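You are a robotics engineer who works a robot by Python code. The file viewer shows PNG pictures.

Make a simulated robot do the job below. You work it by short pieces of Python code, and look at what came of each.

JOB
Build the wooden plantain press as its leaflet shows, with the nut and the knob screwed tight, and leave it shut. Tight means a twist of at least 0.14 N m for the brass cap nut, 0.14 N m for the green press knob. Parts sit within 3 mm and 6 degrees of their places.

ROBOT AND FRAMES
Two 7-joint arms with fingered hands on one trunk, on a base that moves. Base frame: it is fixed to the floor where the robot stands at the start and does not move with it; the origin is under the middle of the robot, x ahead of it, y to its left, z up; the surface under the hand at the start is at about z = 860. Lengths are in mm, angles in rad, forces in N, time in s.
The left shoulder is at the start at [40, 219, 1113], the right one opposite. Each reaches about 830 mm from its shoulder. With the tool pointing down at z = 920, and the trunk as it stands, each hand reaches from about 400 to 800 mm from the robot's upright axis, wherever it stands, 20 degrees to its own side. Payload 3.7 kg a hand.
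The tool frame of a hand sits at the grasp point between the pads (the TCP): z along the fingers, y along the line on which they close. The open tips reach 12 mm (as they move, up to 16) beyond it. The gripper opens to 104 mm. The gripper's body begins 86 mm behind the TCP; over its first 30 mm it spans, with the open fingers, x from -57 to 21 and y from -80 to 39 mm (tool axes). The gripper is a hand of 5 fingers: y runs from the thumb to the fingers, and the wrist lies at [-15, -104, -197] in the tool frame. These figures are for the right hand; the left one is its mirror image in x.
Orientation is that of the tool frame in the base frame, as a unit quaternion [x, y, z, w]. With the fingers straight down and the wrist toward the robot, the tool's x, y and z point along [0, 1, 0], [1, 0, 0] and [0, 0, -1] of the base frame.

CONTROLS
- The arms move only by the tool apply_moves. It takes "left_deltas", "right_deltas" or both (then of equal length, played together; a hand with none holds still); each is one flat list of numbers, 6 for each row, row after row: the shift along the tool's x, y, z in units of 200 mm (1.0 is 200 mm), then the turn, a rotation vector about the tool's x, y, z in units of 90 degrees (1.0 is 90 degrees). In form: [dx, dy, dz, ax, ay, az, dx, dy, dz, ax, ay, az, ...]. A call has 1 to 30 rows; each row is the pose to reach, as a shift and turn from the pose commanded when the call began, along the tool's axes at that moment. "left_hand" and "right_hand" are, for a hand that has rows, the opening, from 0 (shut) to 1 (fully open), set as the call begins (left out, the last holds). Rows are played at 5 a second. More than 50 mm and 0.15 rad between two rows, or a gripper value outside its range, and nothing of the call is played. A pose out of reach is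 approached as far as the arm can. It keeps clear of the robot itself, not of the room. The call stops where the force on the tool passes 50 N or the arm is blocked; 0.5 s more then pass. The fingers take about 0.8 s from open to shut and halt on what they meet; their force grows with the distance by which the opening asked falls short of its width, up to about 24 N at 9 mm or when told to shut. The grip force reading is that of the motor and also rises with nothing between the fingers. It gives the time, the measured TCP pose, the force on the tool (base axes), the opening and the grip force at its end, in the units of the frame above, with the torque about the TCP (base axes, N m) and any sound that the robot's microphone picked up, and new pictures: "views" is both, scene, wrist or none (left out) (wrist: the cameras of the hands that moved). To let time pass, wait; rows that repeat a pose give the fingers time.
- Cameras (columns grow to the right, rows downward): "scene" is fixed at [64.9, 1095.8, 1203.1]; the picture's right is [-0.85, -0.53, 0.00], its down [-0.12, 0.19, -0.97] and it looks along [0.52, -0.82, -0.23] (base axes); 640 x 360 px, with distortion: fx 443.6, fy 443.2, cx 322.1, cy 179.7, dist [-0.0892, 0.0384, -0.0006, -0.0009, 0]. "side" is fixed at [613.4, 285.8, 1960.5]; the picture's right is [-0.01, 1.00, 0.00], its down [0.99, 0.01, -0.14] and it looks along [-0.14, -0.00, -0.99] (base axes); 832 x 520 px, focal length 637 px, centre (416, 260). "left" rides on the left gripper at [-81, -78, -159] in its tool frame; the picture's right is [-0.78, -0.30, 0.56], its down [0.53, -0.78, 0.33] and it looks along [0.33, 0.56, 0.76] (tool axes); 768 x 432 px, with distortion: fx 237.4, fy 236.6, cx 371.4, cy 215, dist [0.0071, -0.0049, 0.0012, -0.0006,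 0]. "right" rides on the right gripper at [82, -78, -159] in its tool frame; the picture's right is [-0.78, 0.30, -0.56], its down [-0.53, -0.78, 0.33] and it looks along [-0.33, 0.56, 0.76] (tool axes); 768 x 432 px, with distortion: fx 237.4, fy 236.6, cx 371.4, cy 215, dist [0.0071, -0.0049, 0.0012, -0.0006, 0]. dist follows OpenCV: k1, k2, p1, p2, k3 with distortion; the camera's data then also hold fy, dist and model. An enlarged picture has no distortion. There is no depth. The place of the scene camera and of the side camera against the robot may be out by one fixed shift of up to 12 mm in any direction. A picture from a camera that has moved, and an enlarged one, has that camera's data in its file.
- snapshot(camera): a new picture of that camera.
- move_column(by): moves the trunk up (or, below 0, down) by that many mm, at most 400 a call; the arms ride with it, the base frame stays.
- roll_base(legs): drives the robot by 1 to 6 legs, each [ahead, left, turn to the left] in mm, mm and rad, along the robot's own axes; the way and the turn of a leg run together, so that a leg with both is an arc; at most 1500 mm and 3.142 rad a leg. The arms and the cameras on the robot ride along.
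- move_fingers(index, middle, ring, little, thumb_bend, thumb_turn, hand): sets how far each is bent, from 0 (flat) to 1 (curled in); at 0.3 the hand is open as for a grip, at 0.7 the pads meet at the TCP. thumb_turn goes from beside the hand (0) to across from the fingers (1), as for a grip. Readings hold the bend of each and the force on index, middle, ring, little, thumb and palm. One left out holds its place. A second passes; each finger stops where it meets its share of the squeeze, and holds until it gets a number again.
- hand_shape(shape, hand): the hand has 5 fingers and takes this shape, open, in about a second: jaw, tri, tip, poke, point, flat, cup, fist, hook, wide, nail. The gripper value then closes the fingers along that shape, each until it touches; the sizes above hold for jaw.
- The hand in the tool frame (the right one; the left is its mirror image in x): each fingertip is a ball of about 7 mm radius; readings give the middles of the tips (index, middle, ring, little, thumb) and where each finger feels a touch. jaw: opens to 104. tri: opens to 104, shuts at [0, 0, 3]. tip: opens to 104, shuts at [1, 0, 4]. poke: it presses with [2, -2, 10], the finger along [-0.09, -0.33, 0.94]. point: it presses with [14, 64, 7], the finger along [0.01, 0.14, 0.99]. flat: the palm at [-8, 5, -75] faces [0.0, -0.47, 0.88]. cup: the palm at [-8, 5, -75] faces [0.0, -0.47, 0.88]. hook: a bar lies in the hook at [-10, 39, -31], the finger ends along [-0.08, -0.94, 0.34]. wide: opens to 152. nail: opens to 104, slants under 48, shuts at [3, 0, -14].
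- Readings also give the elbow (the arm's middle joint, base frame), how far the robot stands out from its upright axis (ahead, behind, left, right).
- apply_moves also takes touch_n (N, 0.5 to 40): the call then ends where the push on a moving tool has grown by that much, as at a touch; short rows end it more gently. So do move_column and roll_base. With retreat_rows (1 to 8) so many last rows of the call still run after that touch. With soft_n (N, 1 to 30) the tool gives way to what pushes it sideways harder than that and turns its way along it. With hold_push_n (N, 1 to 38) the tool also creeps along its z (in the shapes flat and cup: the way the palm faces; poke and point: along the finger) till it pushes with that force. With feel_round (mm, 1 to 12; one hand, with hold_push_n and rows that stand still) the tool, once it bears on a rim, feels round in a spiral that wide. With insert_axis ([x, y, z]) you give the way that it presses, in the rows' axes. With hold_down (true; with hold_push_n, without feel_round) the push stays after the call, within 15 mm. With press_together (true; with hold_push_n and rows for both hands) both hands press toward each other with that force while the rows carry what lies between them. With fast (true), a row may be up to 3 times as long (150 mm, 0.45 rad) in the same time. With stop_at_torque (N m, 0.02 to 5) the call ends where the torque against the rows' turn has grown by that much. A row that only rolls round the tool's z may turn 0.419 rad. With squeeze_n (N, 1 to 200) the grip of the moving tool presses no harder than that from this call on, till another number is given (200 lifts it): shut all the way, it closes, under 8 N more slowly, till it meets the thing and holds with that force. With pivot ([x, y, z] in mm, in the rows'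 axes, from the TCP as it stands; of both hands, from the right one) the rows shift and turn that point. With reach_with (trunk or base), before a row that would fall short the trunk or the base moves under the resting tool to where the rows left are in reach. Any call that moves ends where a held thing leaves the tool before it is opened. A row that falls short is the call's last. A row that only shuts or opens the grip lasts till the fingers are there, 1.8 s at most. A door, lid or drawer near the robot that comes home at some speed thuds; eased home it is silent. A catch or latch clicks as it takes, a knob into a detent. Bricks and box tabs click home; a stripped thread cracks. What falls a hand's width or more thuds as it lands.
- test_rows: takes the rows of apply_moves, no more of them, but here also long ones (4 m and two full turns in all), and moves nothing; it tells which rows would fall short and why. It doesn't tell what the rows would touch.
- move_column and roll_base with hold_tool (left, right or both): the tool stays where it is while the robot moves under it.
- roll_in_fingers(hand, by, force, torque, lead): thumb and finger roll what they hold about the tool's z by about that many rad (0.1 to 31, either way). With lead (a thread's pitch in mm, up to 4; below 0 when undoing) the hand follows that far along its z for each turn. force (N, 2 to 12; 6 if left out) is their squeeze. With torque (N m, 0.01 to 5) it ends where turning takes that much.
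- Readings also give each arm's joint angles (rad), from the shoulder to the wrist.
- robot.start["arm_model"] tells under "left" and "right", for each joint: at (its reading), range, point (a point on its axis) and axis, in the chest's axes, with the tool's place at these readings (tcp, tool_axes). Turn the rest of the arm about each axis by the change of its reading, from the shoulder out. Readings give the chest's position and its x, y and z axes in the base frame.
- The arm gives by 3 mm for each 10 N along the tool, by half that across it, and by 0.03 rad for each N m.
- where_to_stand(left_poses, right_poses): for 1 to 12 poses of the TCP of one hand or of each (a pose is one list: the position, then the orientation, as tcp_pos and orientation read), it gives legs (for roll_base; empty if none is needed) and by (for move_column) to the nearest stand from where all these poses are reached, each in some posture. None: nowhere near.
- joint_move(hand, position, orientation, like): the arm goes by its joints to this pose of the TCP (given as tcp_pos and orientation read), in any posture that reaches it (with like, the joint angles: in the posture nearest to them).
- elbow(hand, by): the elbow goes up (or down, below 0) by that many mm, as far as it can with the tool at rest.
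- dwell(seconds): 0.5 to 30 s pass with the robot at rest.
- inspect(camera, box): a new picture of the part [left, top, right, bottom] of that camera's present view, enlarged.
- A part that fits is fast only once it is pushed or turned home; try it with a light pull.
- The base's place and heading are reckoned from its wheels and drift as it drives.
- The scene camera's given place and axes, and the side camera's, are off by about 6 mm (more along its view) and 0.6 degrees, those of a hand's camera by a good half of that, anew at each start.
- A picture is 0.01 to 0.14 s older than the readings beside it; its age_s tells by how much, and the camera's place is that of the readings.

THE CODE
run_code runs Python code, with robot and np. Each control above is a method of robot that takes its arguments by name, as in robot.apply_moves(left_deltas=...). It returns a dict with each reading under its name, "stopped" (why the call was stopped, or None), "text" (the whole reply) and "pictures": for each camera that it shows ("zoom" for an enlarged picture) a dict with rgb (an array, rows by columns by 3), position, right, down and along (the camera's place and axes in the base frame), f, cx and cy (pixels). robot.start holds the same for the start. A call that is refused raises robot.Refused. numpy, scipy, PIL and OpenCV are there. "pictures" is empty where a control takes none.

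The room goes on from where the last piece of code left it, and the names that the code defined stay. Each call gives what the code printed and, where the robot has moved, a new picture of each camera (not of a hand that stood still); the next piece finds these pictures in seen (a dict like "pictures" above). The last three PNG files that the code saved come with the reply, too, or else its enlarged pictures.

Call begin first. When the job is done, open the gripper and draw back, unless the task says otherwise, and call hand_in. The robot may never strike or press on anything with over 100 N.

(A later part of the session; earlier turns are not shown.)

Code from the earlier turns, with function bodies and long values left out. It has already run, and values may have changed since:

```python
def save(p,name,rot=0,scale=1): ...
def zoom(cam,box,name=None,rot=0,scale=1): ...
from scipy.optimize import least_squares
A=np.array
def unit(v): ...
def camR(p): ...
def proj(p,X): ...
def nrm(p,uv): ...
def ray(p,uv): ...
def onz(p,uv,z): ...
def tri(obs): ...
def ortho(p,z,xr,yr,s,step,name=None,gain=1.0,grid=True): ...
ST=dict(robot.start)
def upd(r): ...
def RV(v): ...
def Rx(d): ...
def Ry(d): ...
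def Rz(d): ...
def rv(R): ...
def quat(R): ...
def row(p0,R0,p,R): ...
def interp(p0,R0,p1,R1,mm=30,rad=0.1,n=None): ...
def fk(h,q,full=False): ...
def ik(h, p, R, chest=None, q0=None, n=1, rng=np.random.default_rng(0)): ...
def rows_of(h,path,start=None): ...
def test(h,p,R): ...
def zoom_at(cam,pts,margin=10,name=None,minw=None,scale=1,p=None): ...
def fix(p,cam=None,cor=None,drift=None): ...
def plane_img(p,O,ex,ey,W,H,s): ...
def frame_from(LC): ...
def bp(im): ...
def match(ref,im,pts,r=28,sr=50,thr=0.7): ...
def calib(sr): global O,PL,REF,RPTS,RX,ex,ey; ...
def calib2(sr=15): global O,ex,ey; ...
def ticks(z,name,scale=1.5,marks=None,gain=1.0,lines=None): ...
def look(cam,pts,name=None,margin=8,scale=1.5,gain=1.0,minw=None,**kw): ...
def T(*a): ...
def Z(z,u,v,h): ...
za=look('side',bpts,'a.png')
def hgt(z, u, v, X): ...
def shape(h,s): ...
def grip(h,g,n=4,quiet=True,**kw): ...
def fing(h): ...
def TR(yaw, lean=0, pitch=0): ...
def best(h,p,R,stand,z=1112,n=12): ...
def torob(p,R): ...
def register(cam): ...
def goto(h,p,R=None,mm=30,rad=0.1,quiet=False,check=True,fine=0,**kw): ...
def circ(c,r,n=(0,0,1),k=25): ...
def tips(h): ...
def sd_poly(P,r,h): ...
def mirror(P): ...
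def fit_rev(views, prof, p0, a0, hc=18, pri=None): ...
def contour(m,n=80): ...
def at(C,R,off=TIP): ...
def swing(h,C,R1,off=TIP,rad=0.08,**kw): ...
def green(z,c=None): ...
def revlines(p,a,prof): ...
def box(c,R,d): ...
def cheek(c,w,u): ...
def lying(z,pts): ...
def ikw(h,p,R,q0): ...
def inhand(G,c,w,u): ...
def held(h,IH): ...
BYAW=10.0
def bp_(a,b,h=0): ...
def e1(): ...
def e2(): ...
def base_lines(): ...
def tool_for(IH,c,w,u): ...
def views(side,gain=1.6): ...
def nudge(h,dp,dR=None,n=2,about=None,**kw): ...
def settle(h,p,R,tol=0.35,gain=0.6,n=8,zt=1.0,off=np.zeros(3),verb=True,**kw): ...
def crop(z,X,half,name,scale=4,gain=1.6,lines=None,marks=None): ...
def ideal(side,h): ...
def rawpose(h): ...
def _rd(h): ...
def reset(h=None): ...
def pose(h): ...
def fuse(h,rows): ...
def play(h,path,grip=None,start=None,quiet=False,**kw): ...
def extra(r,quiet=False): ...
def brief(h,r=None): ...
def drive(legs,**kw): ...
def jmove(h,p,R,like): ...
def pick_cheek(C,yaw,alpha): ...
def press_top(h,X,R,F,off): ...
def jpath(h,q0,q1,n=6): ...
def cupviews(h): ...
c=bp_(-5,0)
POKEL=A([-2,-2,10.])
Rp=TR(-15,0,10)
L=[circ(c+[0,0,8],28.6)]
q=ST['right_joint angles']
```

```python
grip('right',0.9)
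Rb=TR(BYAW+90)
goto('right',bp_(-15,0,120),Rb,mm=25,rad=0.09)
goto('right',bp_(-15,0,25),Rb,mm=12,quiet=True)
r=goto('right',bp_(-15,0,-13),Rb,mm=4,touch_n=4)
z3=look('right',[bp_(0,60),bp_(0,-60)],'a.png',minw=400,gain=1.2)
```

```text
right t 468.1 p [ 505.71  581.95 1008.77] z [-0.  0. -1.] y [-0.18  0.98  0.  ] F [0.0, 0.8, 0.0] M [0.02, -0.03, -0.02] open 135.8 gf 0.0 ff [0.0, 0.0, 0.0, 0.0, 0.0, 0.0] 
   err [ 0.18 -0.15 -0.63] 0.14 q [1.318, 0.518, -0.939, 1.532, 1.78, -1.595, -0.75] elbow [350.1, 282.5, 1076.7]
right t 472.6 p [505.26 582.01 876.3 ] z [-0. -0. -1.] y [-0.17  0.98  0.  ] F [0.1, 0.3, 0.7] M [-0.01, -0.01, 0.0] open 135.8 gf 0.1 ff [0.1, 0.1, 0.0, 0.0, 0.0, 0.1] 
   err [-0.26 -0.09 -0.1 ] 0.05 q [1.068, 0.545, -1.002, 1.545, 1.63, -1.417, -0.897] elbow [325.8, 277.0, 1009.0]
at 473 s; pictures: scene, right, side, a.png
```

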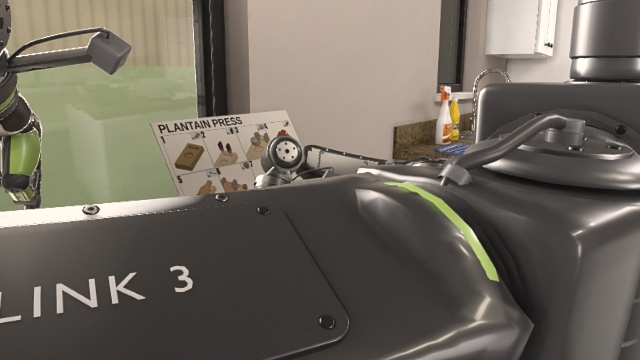

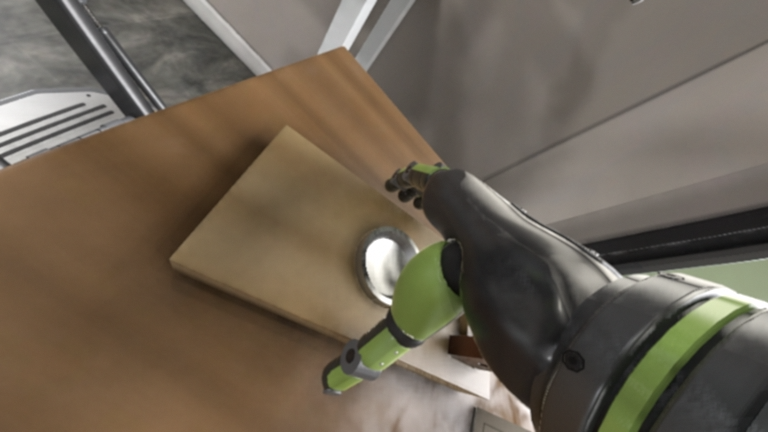

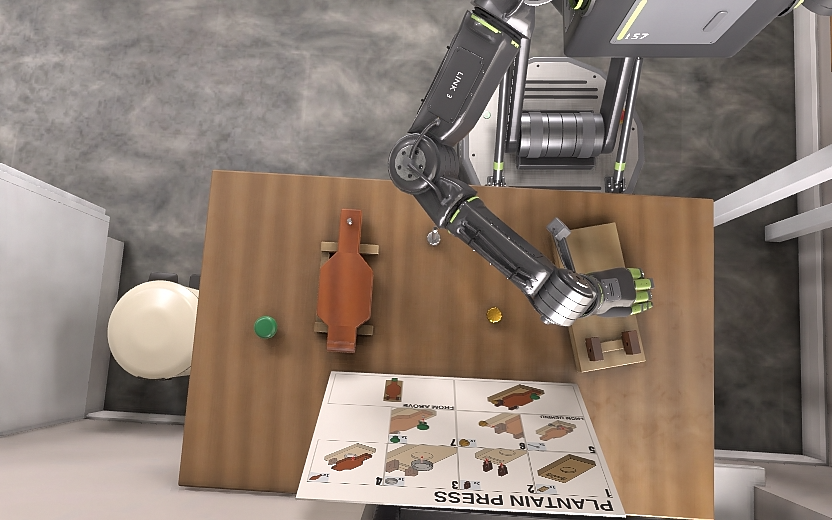

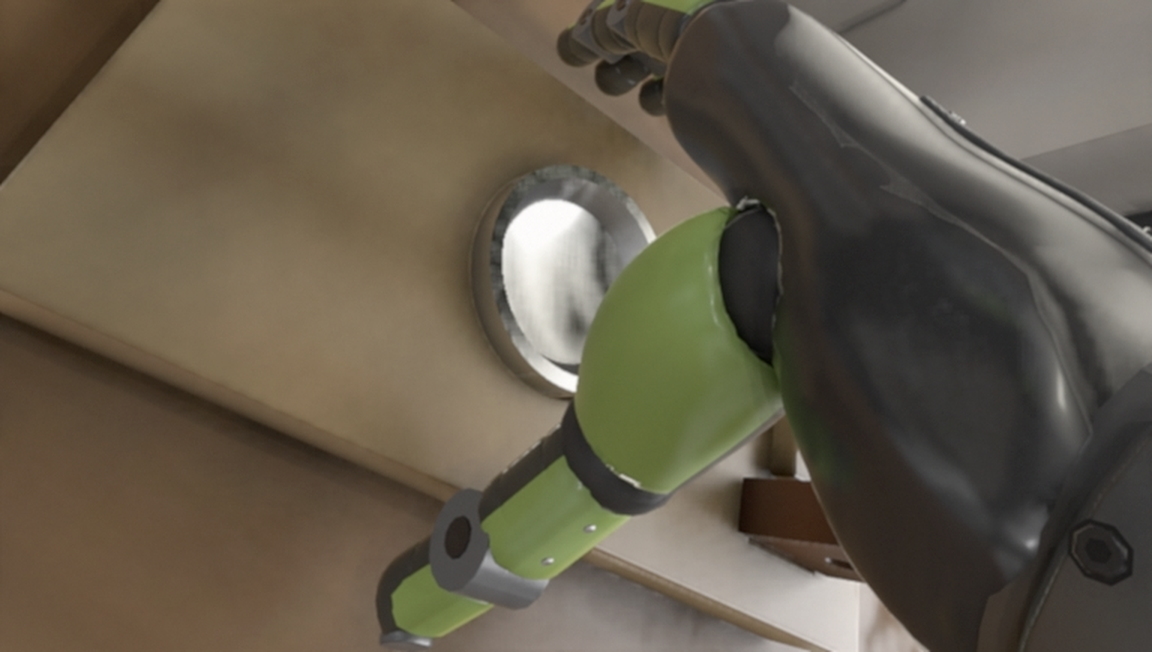

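```python
r=upd(robot.elbow(hand='right',by=90)); extra(r); print(ST['right_elbow'],ST['right_joint angles']); brief('right')
grip('right',0,n=6,squeeze_n=20,quiet=False); fing('right')
r=nudge('right',[-12,0,0.5],n=8,touch_n=10); brief('right')
z1=look('side',[bp_(120,55),bp_(120,-55),bp_(-120,55),bp_(-120,-55)],'b.png',gain=1.2,lines=base_lines())
```

```text
[339.3, 253.5, 1096.5] [1.433, 0.635, -1.559, 1.545, 1.984, -1.087, -0.979]
right t 473.9 p [505.26 582.01 876.3 ] z [-0. -0. -1.] y [-0.17  0.98  0.  ] F [-0.8, -0.6, 0.1] M [0.0, 0.0, -0.01] open 135.8 gf 0.0 ff [0.0, 0.1, 0.0, 0.0, 0.0, 0.0] 
right t 476.6 p [505.26 582.01 876.3 ] z [-0. -0. -1.] y [-0.17  0.98  0.  ] F [0.3, -1.3, 8.0] M [-0.05, 0.09, 0.14] open 98.9 gf 20.1 ff [19.9, 7.8, 5.1, 0.0, 34.0, 0.0] 
   >> left_mean force: [-0.01, 0.08, 0.13] | right_mean force: [0.14, 0.24, 4.09] | right_touch: [[6.8, 54.1, -9.0], [-11.0, 53.9, 5.0], [-26.5, 53.5, 0.4], -, [1.4, -56.0, -8.8]]
wide 98.9 [0.27, 0.3, 0.31, 0.36, 0.3, 0.97] [[6.4, 62.7, 1.6], [-10.9, 59.2, 4.3], [-27.1, 58.6, -0.3], [-42.6, 51.5, -16.4], [0.2, -62.5, 0.6]]
right t 478.7 p [496.17 582.2  882.5 ] z [ 0.  0. -1.] y [-0.17  0.99  0.  ] F [6.3, 0.3, 8.4] M [0.03, 0.12, 0.02] open 98.7 gf 19.7 ff [20.1, 7.1, 5.7, 0.0, 32.8, 0.0]
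at 479 s; pictures: scene, right, side, b.png
```

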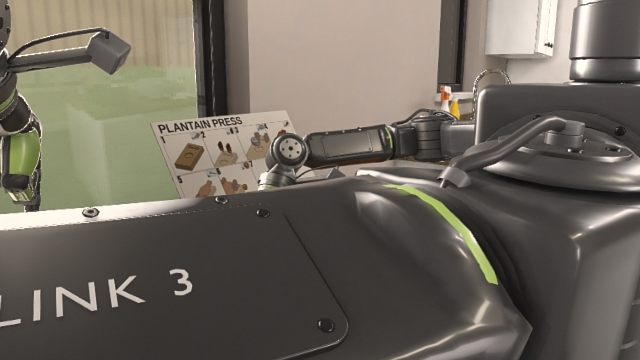

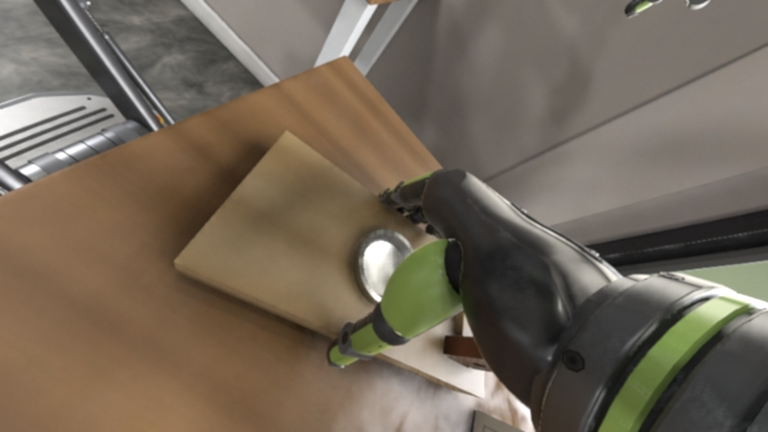

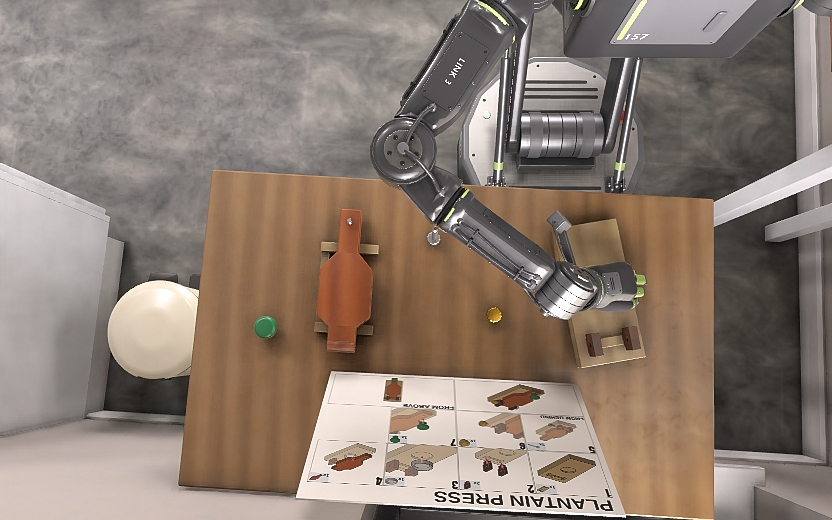

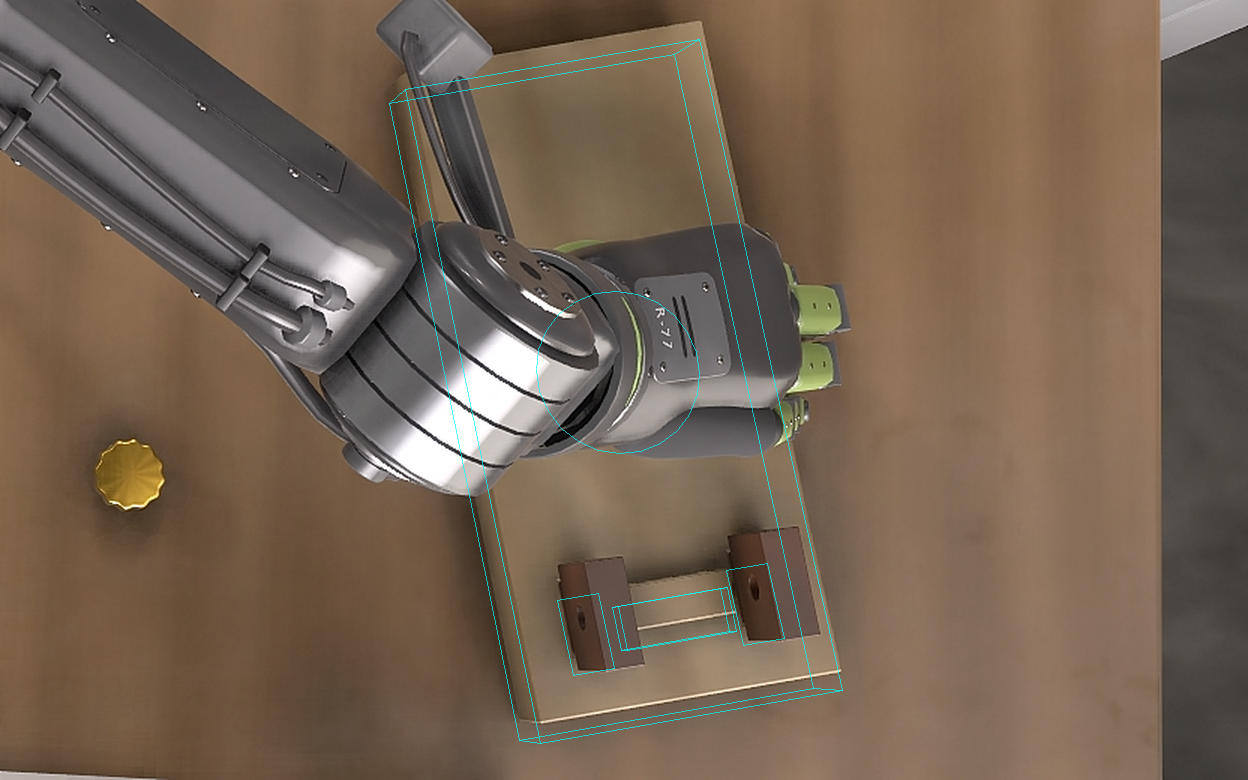

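```python
nudge('right',[0,0,5],n=4); brief('right')
r=nudge('right',[-27,0,0],Rz(-11),n=20,about=[513.3,584.7,880],touch_n=12); brief('right')
nudge('right',[1.5,0,-1],n=2); brief('right')
grip('right',0.9,n=6,quiet=False); reset('right')
nudge('right',[0,0,50],n=6); nudge('right',[0,0,70],n=4)
goto('right',[520,380,1060],TR(60),mm=25,rad=0.09)
BYAW=-1; BC=A([486,584.7,889.4])
z1=look('side',[bp_(120,55),bp_(120,-55),bp_(-120,55),bp_(-120,-55)],'b.png',gain=1.2,lines=base_lines())
```

```text
right t 479.9 p [494.97 582.8  883.  ] z [ 0. -0. -1.] y [-0.17  0.99 -0.  ] F [2.9, 1.4, 2.8] M [-0.11, 0.12, 0.07] open 98.6 gf 20.3 ff [16.0, 8.0, 5.8, 0.1, 29.3, 0.0] 
right t 484.4 p [467.9  585.75 884.  ] z [-0. -0. -1.] y [ 0.02  1.   -0.  ] F [3.3, 0.1, 5.3] M [-0.25, 0.1, 0.42] open 104.0 gf 20.1 ff [15.3, 7.2, 6.2, 0.1, 29.3, 0.0] 
right t 484.9 p [468.95 585.52 883.67] z [-0. -0. -1.] y [ 0.01  1.   -0.  ] F [2.1, 0.8, 5.6] M [-0.19, 0.11, 0.42] open 104.2 gf 20.2 ff [14.6, 7.3, 6.2, 0.0, 28.1, 0.0] 
right t 487.9 p [468.95 585.52 883.67] z [-0. -0. -1.] y [ 0.01  1.   -0.  ] F [-0.8, 0.0, 0.0] M [0.0, -0.04, -0.02] open 139.6 gf 0.1 ff [0.0, 0.1, 0.1, 0.1, 0.0, 0.1] 
   >> left_mean force: [0.05, -0.21, 0.21] | right_mean force: [0.41, 0.08, 0.09]
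right t 493.3 p [ 519.91  379.34 1060.47] z [ 0.  0. -1.] y [0.5  0.87 0.  ] F [1.2, 0.1, 0.1] M [-0.02, -0.01, -0.01] open 139.6 gf 0.0 ff [0.0, 0.0, 0.0, 0.0, 0.0, 0.0] 
   err [-0.09 -0.66  0.47] 0.05 q [1.765, 1.126, -1.443, 1.632, 1.991, -1.299, -0.517] elbow [223.0, 149.9, 1173.1]
at 493 s; pictures: scene, right, side, b.png
```

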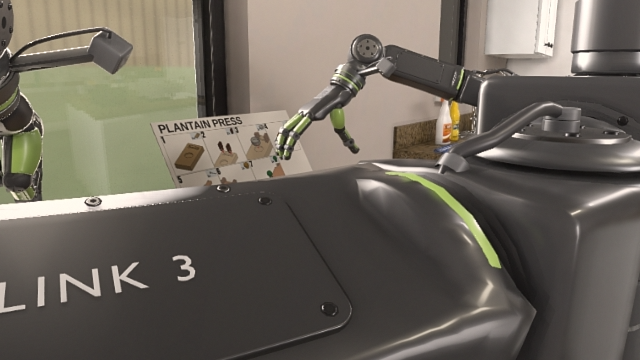

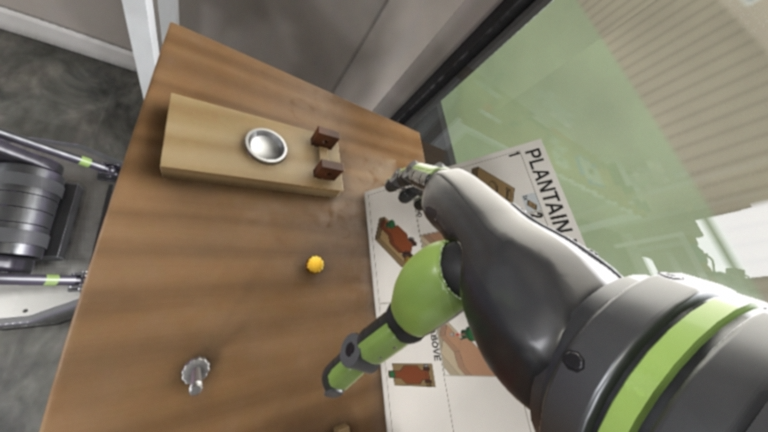

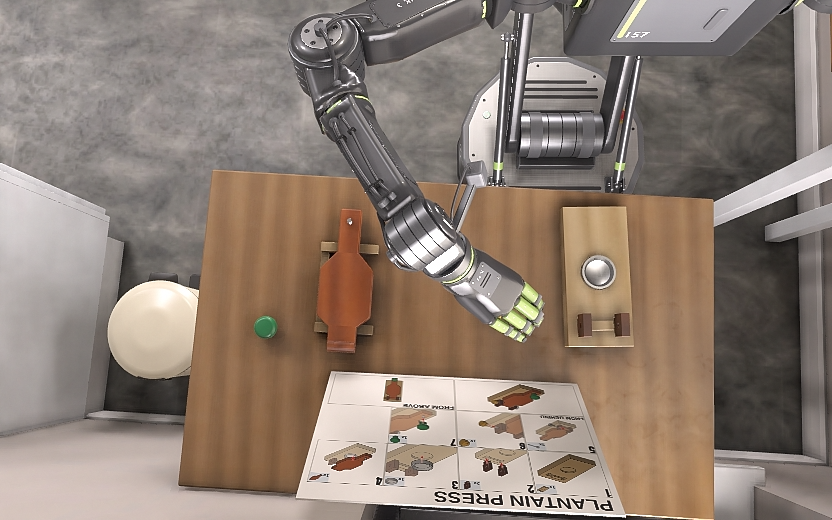

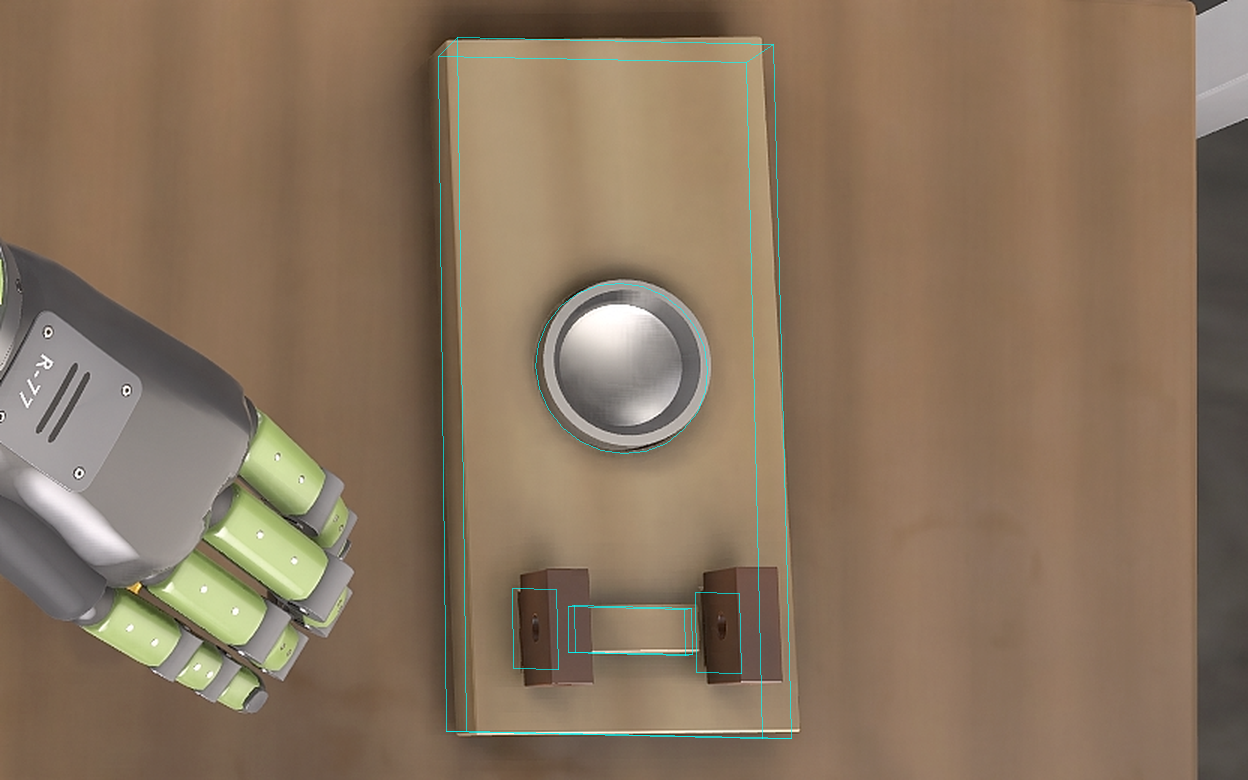

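```python
from scipy.ndimage import map_coordinates, gaussian_filter
def edge_pts(z,segs,rng=6,step=3.0,sig=1.0):
    g=gaussian_filter(z['rgb'].astype(float),(sig,sig,0)); out=[]
    for si,(a,b) in enumerate(segs):
        a=A(a,float); b=A(b,float); n=max(3,int(np.linalg.norm(b-a)/step)); t=(np.arange(n)+.5)/n
        uv=proj(z,a+(b-a)*t[:,None]); d=unit(proj(z,b)-proj(z,a)); nn=A([-d[1],d[0]]); s=np.arange(-rng,rng+.01,.25)
        for k in range(n):
            P=uv[k]+s[:,None]*nn-.5
            if P.min()<1 or P[:,0].max()>g.shape[1]-2 or P[:,1].max()>g.shape[0]-2: continue
            v=np.stack([map_coordinates(g[...,c],[P[:,1],P[:,0]],order=1) for c in range(3)],1)
            gr=np.linalg.norm(v[4:]-v[:-4],axis=1); j=np.argmax(gr)
            if gr[j]>4: out.append((si,t[k],uv[k]+s[j+2]*nn,nn))
    return out
def fit2d(z,segs_local,C,yaw,rngs=(12,4,3)):
    C=A(C,float); S=A(segs_local,float)
    for rng in rngs:
        W=lambda x:(C+[x[0],x[1],0])+S@Rz(yaw+x[2]).T
        e=edge_pts(z,W(np.zeros(3)),rng); si=A([k[0] for k in e]); t=A([k[1] for k in e]); uv=A([k[2] for k in e]); nn=A([k[3] for k in e])
        def f(x): w=W(x); return ((proj(z,w[si,0]+(w[si,1]-w[si,0])*t[:,None])-uv)*nn).sum(1)
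        s=least_squares(f,np.zeros(3),loss='cauchy',f_scale=0.7); C=C+[s.x[0],s.x[1],0]; yaw+=s.x[2]
    return C,yaw,float(np.median(np.abs(s.fun)))
BSEG=[[[-118,55,0],[118,55,0]],[[-120,-53,0],[-120,53,0]],[[120,-53,0],[120,53,0]],[[-118,-55,-29.6],[118,-55,-29.6]]]
print(fit2d(za,BSEG,[520.3,584.7,889.4],10))
print(fit2d(z1,BSEG,[485,584.7,889.4],0.5))
BC,BYAW,_=fit2d(z1,BSEG,[485,584.7,889.4],0.5)
zc=look('side',[bp_(85,40,20),bp_(85,-40,20)],'b.png',gain=1.6,lines=ideal(1,0)[:2]+ideal(-1,0)[:2]+base_lines())
zl=look('side',[[625,150,890],[365,160,890]],None)
ortho(zl,893,(360,630),(90,220),4,10,'a.png',gain=1.3);
```

```text
(array([520.94, 584.76, 889.4 ]), np.float64(10.127083540866485), 0.4502425409342933)
(array([485.47, 584.33, 889.4 ]), np.float64(0.7464716542938302), 0.4982612110004187)
at 493 s; pictures: b.png, a.png
```

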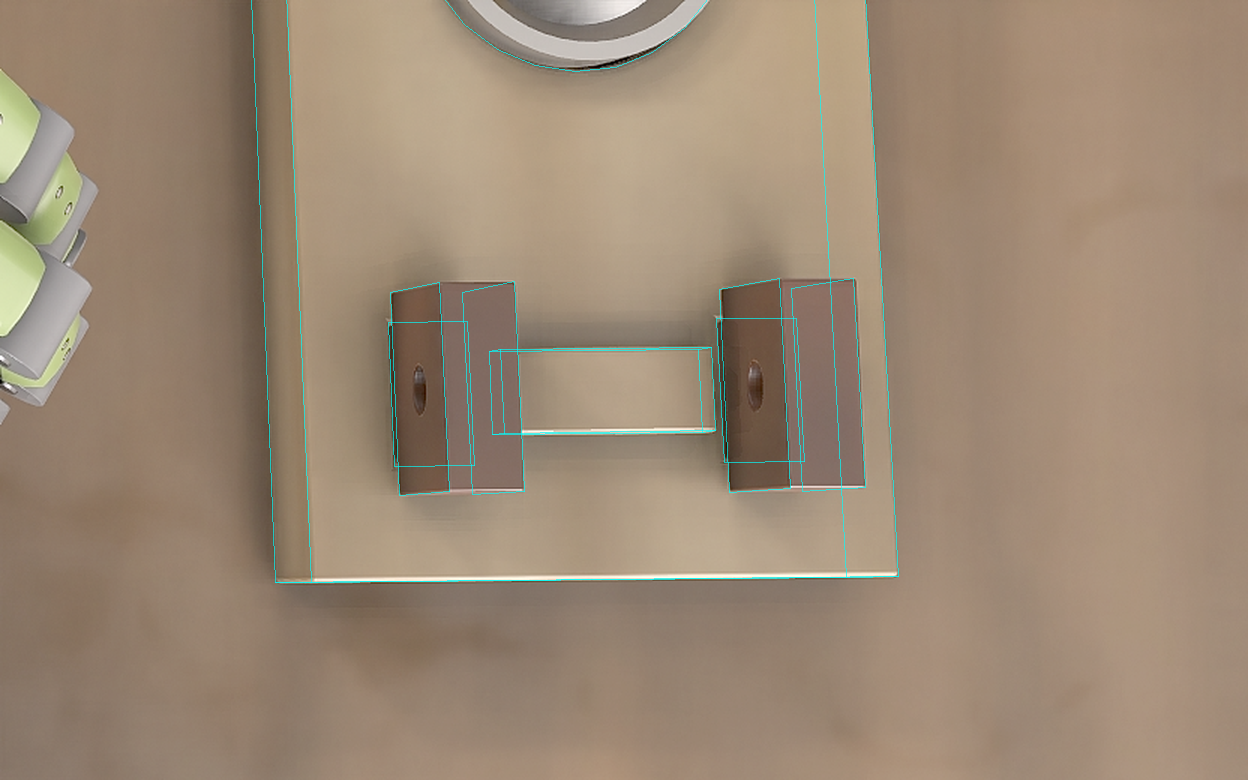

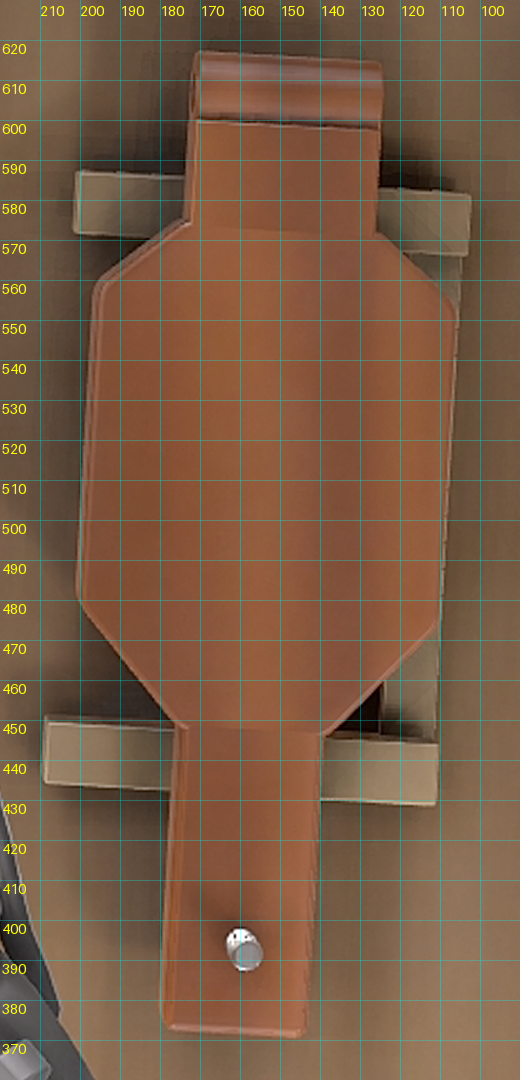

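```python
def fitbase(z=None):
    global BC,BYAW
    z=z or look('side',[bp_(120,55),bp_(120,-55),bp_(-120,55),bp_(-120,-55)])
    C,y,e=fit2d(z,BSEG,BC,BYAW); BYAW=float(y)-0.08; BC=C-e1()*0.45; print('base',BC,round(BYAW,2),round(e,2)); return z
fitbase(z1)
LOUT=[(-7,23),(-33,23),(-51,44.5),(-129,44.5),(-159,17.5),(-234.5,17.5)]
def lever(H,R):
    P=A([(a,b,10) for a,b in LOUT]+[(a,-b,10) for a,b in LOUT[::-1]]+[(-7,23,10)],float)
    return [A(H)+P@R.T]+[circ(A(H)+R[:,1]*s,r,R[:,1]) for s in(23,-23) for r in(10,4.5)]+[circ(A(H)+R@[-212,0,h],4,R[:,2]) for h in(10,24)]
LH=A([606.3,147.8,883.1]); LR=Rz(-3.2)
shape('right','tri'); grip('right',1.0)
LG=LH+LR@[-100,0,5.5]; RL=TR(86.8)
goto('right',[520,250,1060],TR(75),mm=25)
goto('right',LG+[0,0,100],RL,mm=20)
goto('right',LG+[0,0,28],RL,mm=10,touch_n=4)
z3=look('right',[LG+[0,60,0],LG+[0,-60,30]],'a.png',minw=400,gain=1.2,lines=lever(LH,LR),marks=tips('right'))
z1=look('side',[[625,150,890],[365,160,890]],'b.png',lines=lever(LH,LR),marks=tips('right'))
```

```text
base [485.02 584.33 889.4 ] 0.66 0.5
right t 497.6 p [ 520.14  250.84 1059.97] z [ 0. -0. -1.] y [ 0.26  0.97 -0.  ] F [0.1, 0.3, -0.1] M [0.0, 0.02, 0.01] open 101.8 gf 0.1 ff [0.1, 0.0, 0.0, 0.0, 0.1, 0.0] 
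   err [ 0.14  0.84 -0.03] 0.09 q [1.705, 1.131, -1.372, 1.178, 2.11, -1.651, -1.147] elbow [226.5, 147.7, 1169.1]
right t 499.6 p [506.8  153.21 988.87] z [-0. -0. -1.] y [ 0.06  1.   -0.  ] F [-0.3, 0.4, 0.5] M [-0.01, 0.04, 0.04] open 101.8 gf 0.0 ff [0.0, 0.1, 0.1, 0.0, 0.0, 0.0] 
   err [ 0.35 -0.18  0.27] 0.04 q [1.58, 1.059, -1.367, 0.716, 2.056, -1.861, -1.728] elbow [243.3, 160.4, 1151.5]
right t 503.0 p [506.77 153.27 916.67] z [-0. -0. -1.] y [ 0.06  1.   -0.  ] F [0.2, 0.4, -0.2] M [0.0, 0.02, -0.02] open 101.8 gf 0.0 ff [0.0, 0.0, 0.0, 0.0, 0.0, 0.0] 
   err [ 0.32 -0.11  0.07] 0.04 q [1.401, 1.065, -1.339, 0.731, 2.079, -1.733, -1.808] elbow [240.8, 155.9, 1119.3]
at 503 s; pictures: scene, right, side, a.png, b.png
```

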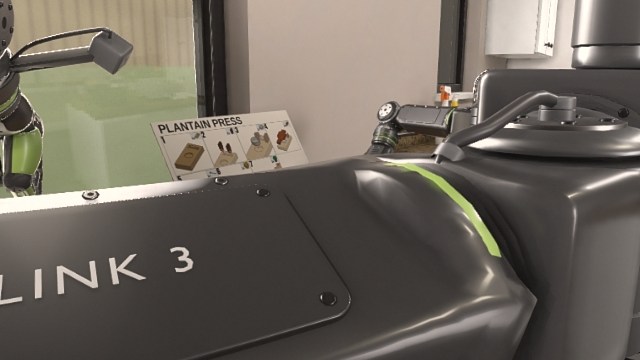

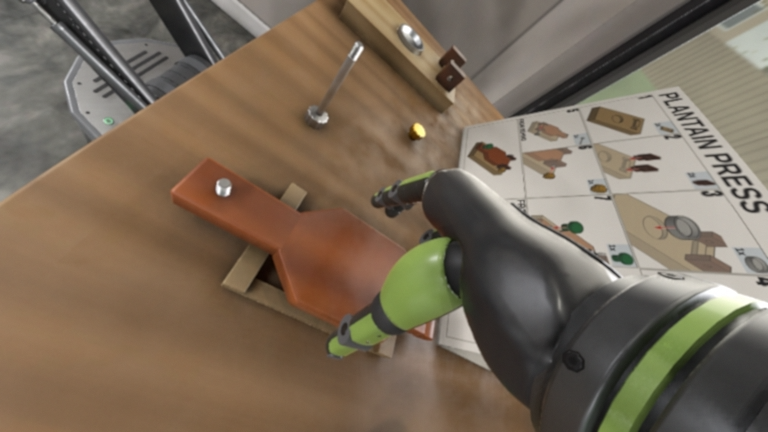

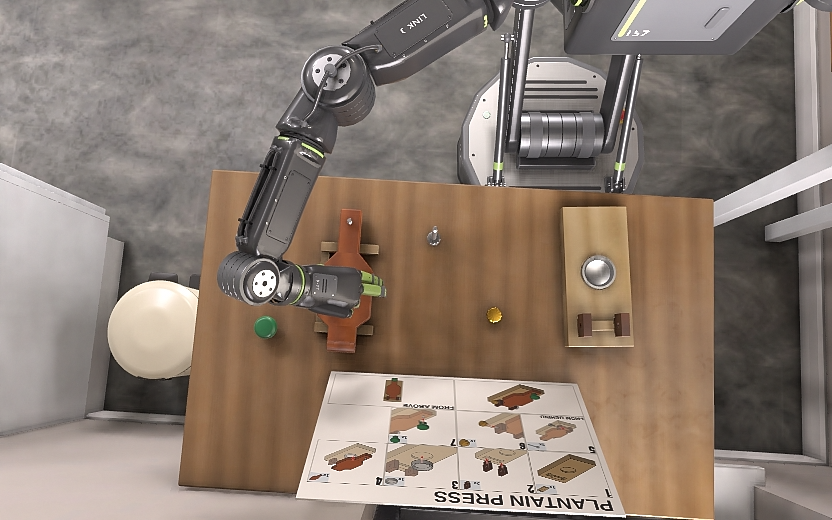

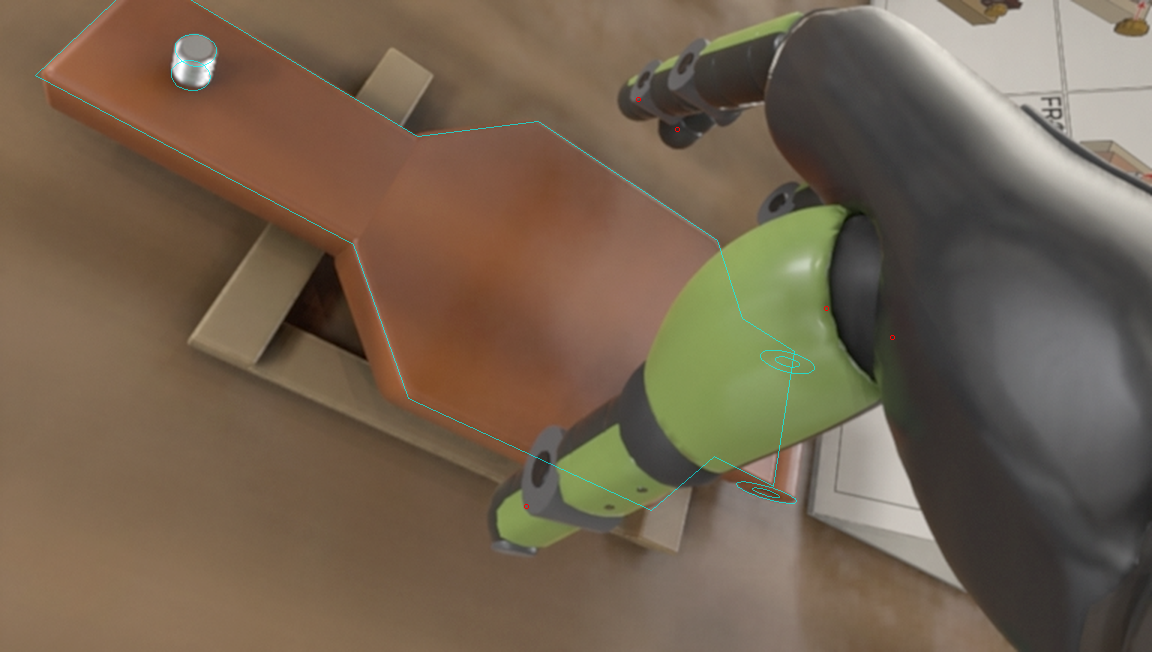

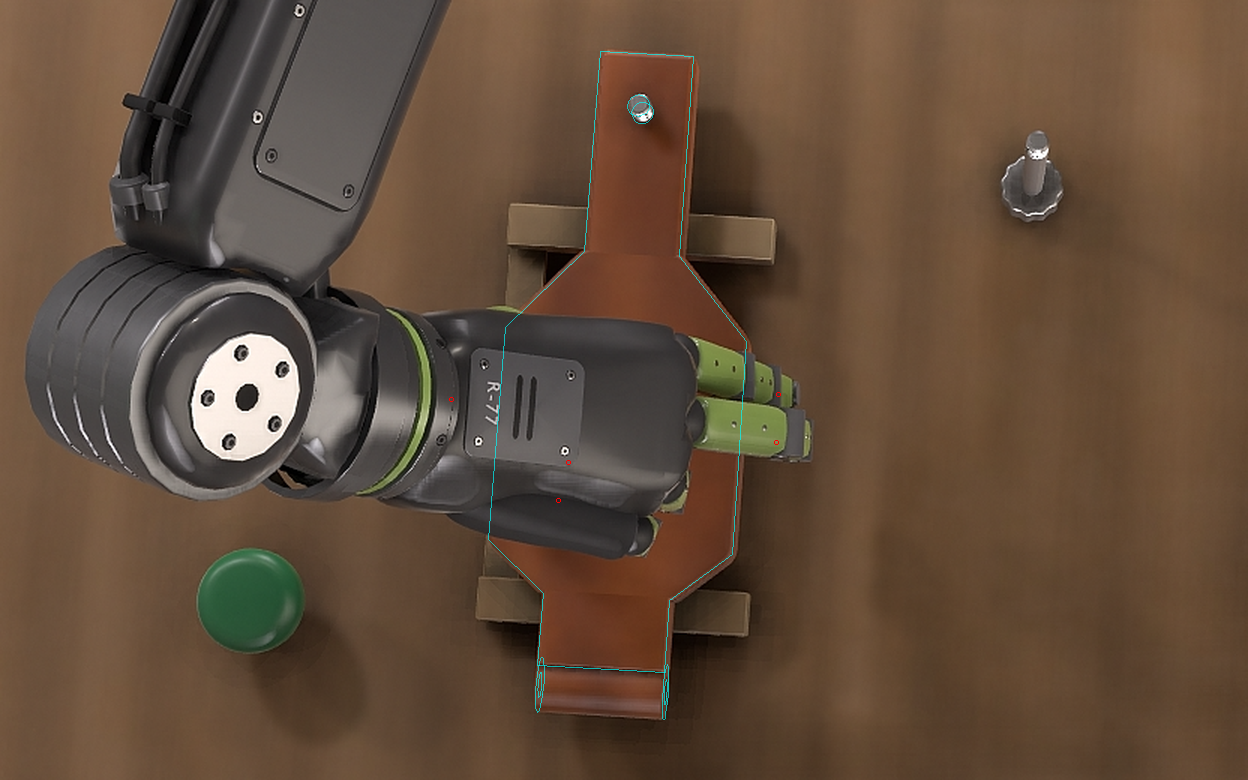

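```python
r=goto('right',LG,RL,mm=4,touch_n=3)
if not r['stopped']:
    grip('right',0,n=6,squeeze_n=18,quiet=False); fing('right')
    p,R=pose('right'); LIH=(R.T@(LH-p),R.T@LR)
    nudge('right',[0,0,30],n=10); brief('right')
    def lheld(): p,R=pose('right'); return p+R@LIH[0],R@LIH[1]
    H_,R_=lheld()
    z3=look('right',[H_,H_+R_@[-240,0,0]],'a.png',gain=1.2,lines=lever(H_,R_))
    z1=look('side',[H_+[20,0,0],H_+R_@[-240,0,0]],'b.png',lines=lever(H_,R_))
    z4=look('left',[H_,H_+R_@[-240,0,0]],'c.png',gain=1.2,lines=lever(H_,R_))
```

```text
right t 505.1 p [506.89 153.33 888.6 ] z [-0. -0. -1.] y [ 0.06  1.   -0.  ] F [0.7, -0.3, -0.3] M [0.0, 0.0, -0.01] open 101.8 gf 0.1 ff [0.0, 0.0, 0.0, 0.1, 0.1, 0.0] 
   err [ 0.44 -0.06  0.  ] 0.03 q [1.347, 1.047, -1.372, 0.698, 2.112, -1.681, -1.864] elbow [246.5, 162.2, 1113.6]
right t 507.8 p [506.89 153.33 888.6 ] z [-0. -0. -1.] y [ 0.06  1.   -0.  ] F [0.7, -1.0, 0.7] M [0.04, -0.03, -0.02] open 85.9 gf 18.0 ff [7.8, 9.8, 0.0, 0.0, 18.5, 0.0] 
   >> left_mean force: [0.04, 0.14, -0.09] | right_mean force: [0.12, -0.62, 0.27] | right_touch: [[8.8, 46.2, 0.3], [-8.0, 45.9, 4.5], -, -, [-0.3, -44.0, -0.2]]
tri 85.9 [0.37, 0.37, 1.0, 1.0, 0.39, 0.98] [[9.3, 50.2, 5.6], [-7.9, 50.2, 3.7], [-25.9, -4.4, -64.6], [-37.9, -6.2, -71.2], [-0.2, -48.8, 2.8]]
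right t 510.1 p [506.91 153.25 918.72] z [-0. -0. -1.] y [ 0.06  1.   -0.  ] F [0.2, -0.3, -1.8] M [-0.01, -0.08, -0.03] open 86.0 gf 18.3 ff [8.1, 10.0, 0.0, 0.0, 18.1, 0.1]
at 510 s; pictures: scene, right, side, a.png, b.png, c.png
```

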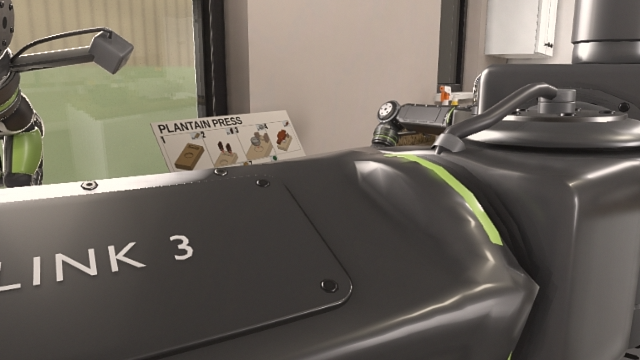

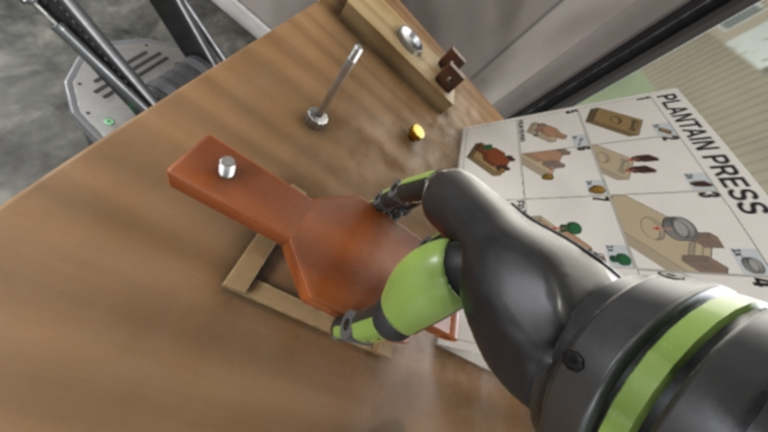

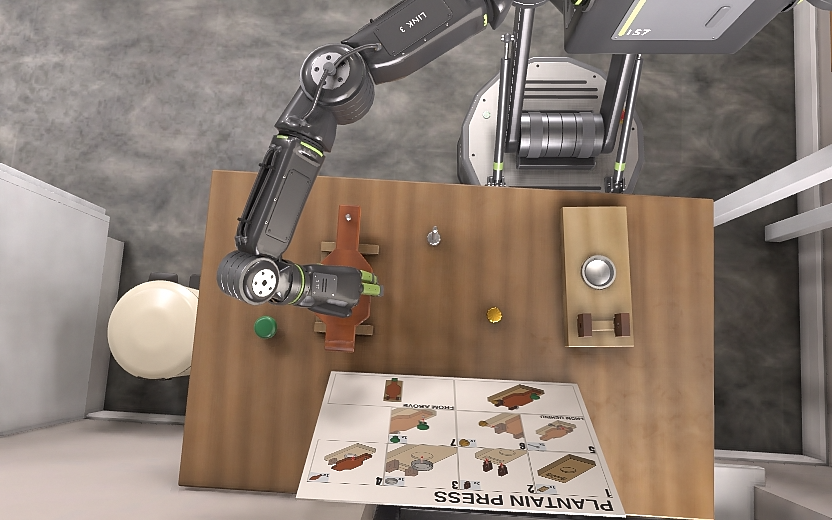

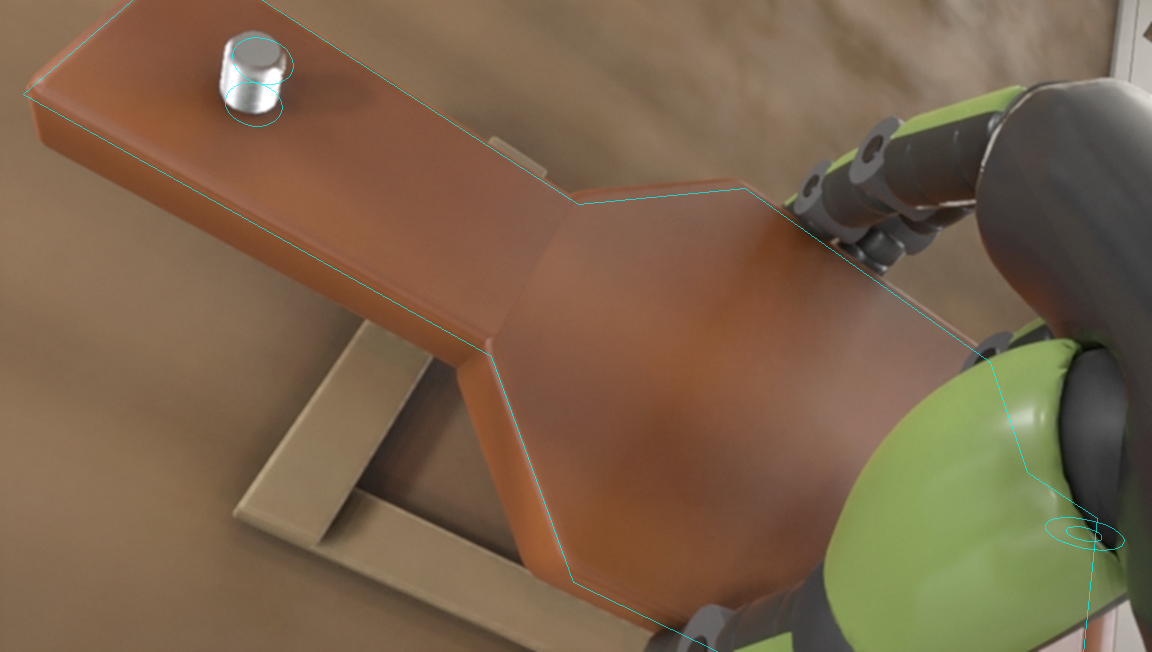

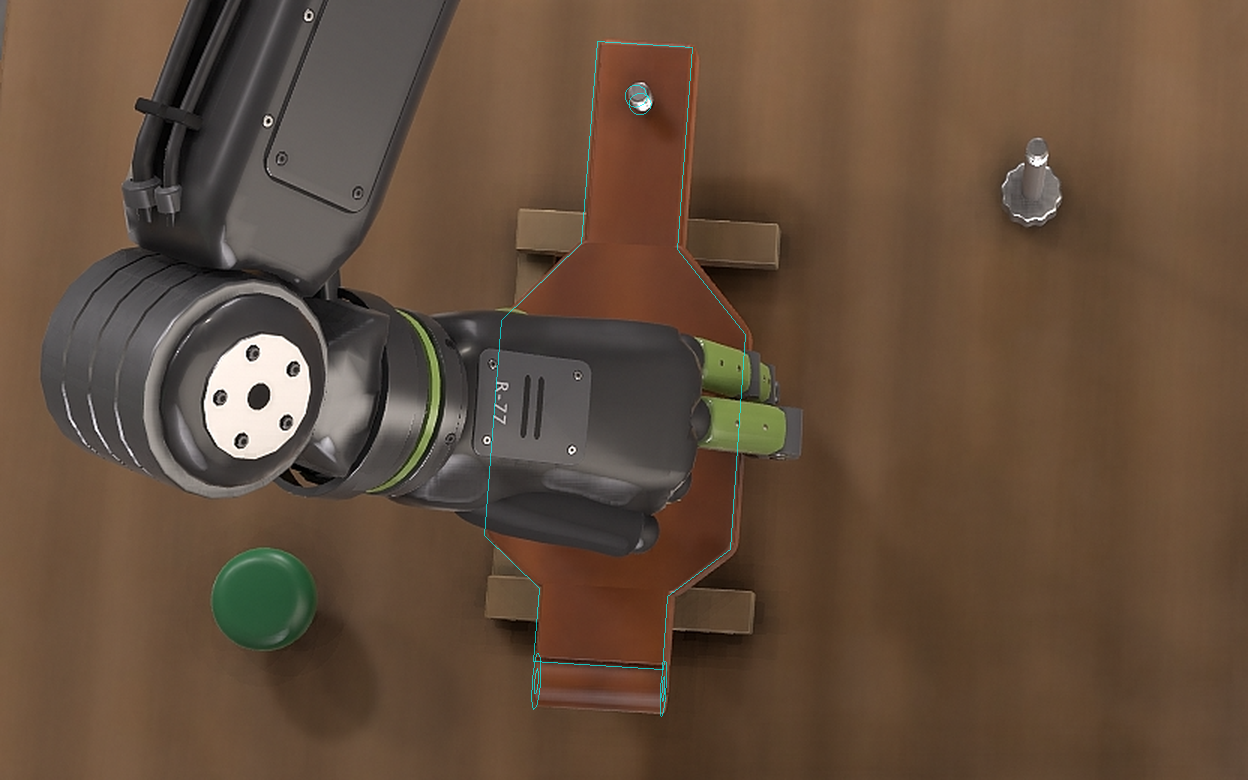

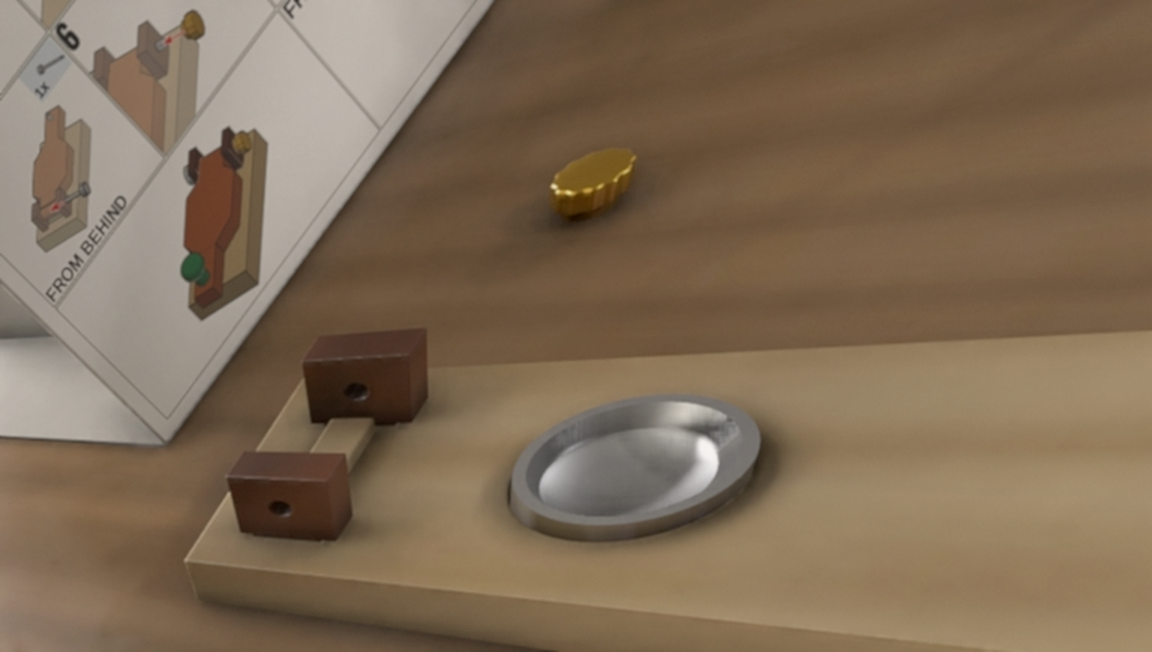

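```python
def ltool(H,R): Rt=R@LIH[1].T; return A(H)-Rt@LIH[0],Rt
nudge('right',[0,0,105],n=8)
goto('right',*ltool(bp_(85,0,130),Rz(BYAW)),mm=20)
goto('right',*ltool(bp_(85,0,52),Rz(BYAW)),mm=10,touch_n=4)
def lviews(h):
    H=bp_(85,0,h); R=Rz(BYAW); L=lever(H,R)+ideal(1,0)[:2]+ideal(-1,0)[:2]
    z1=look('side',[H+[25,0,0],H+R@[-240,0,0]],'a.png',lines=L)
    z2=look('side',[H],'b.png',lines=L,gain=1.4)
    z4=look('left',[H+[25,0,0],H+R@[-240,0,0],bp_(0,55,-30)],'c.png',gain=1.2,lines=L)
    return z1,z2,z4
z1,z2,z4=lviews(52)
```

```text
right t 517.6 p [ 470.39  584.34 1025.2 ] z [-0.  0. -1.] y [-0.01  1.    0.  ] F [-1.0, -0.6, -1.6] M [-0.02, -0.02, -0.01] open 85.5 gf 18.4 ff [8.0, 10.3, 0.0, 0.0, 18.3, 0.0] 
   err [-0.07  0.22  0.3 ] 0.11 q [1.653, 0.73, -1.431, 1.773, 2.0, -1.187, -0.557] elbow [322.0, 227.1, 1169.6]
right t 521.1 p [470.39 584.01 946.5 ] z [-0.  0. -1.] y [-0.01  1.    0.  ] F [-0.2, 0.8, -1.6] M [-0.01, 0.01, -0.01] open 85.6 gf 18.4 ff [8.2, 9.6, 0.0, 0.0, 17.8, 0.1] 
   err [-0.07 -0.12 -0.4 ] 0.11 q [1.499, 0.745, -1.478, 1.805, 1.88, -1.072, -0.606] elbow [317.6, 224.9, 1129.4]
at 521 s; pictures: scene, right, side, a.png, b.png, c.png
```

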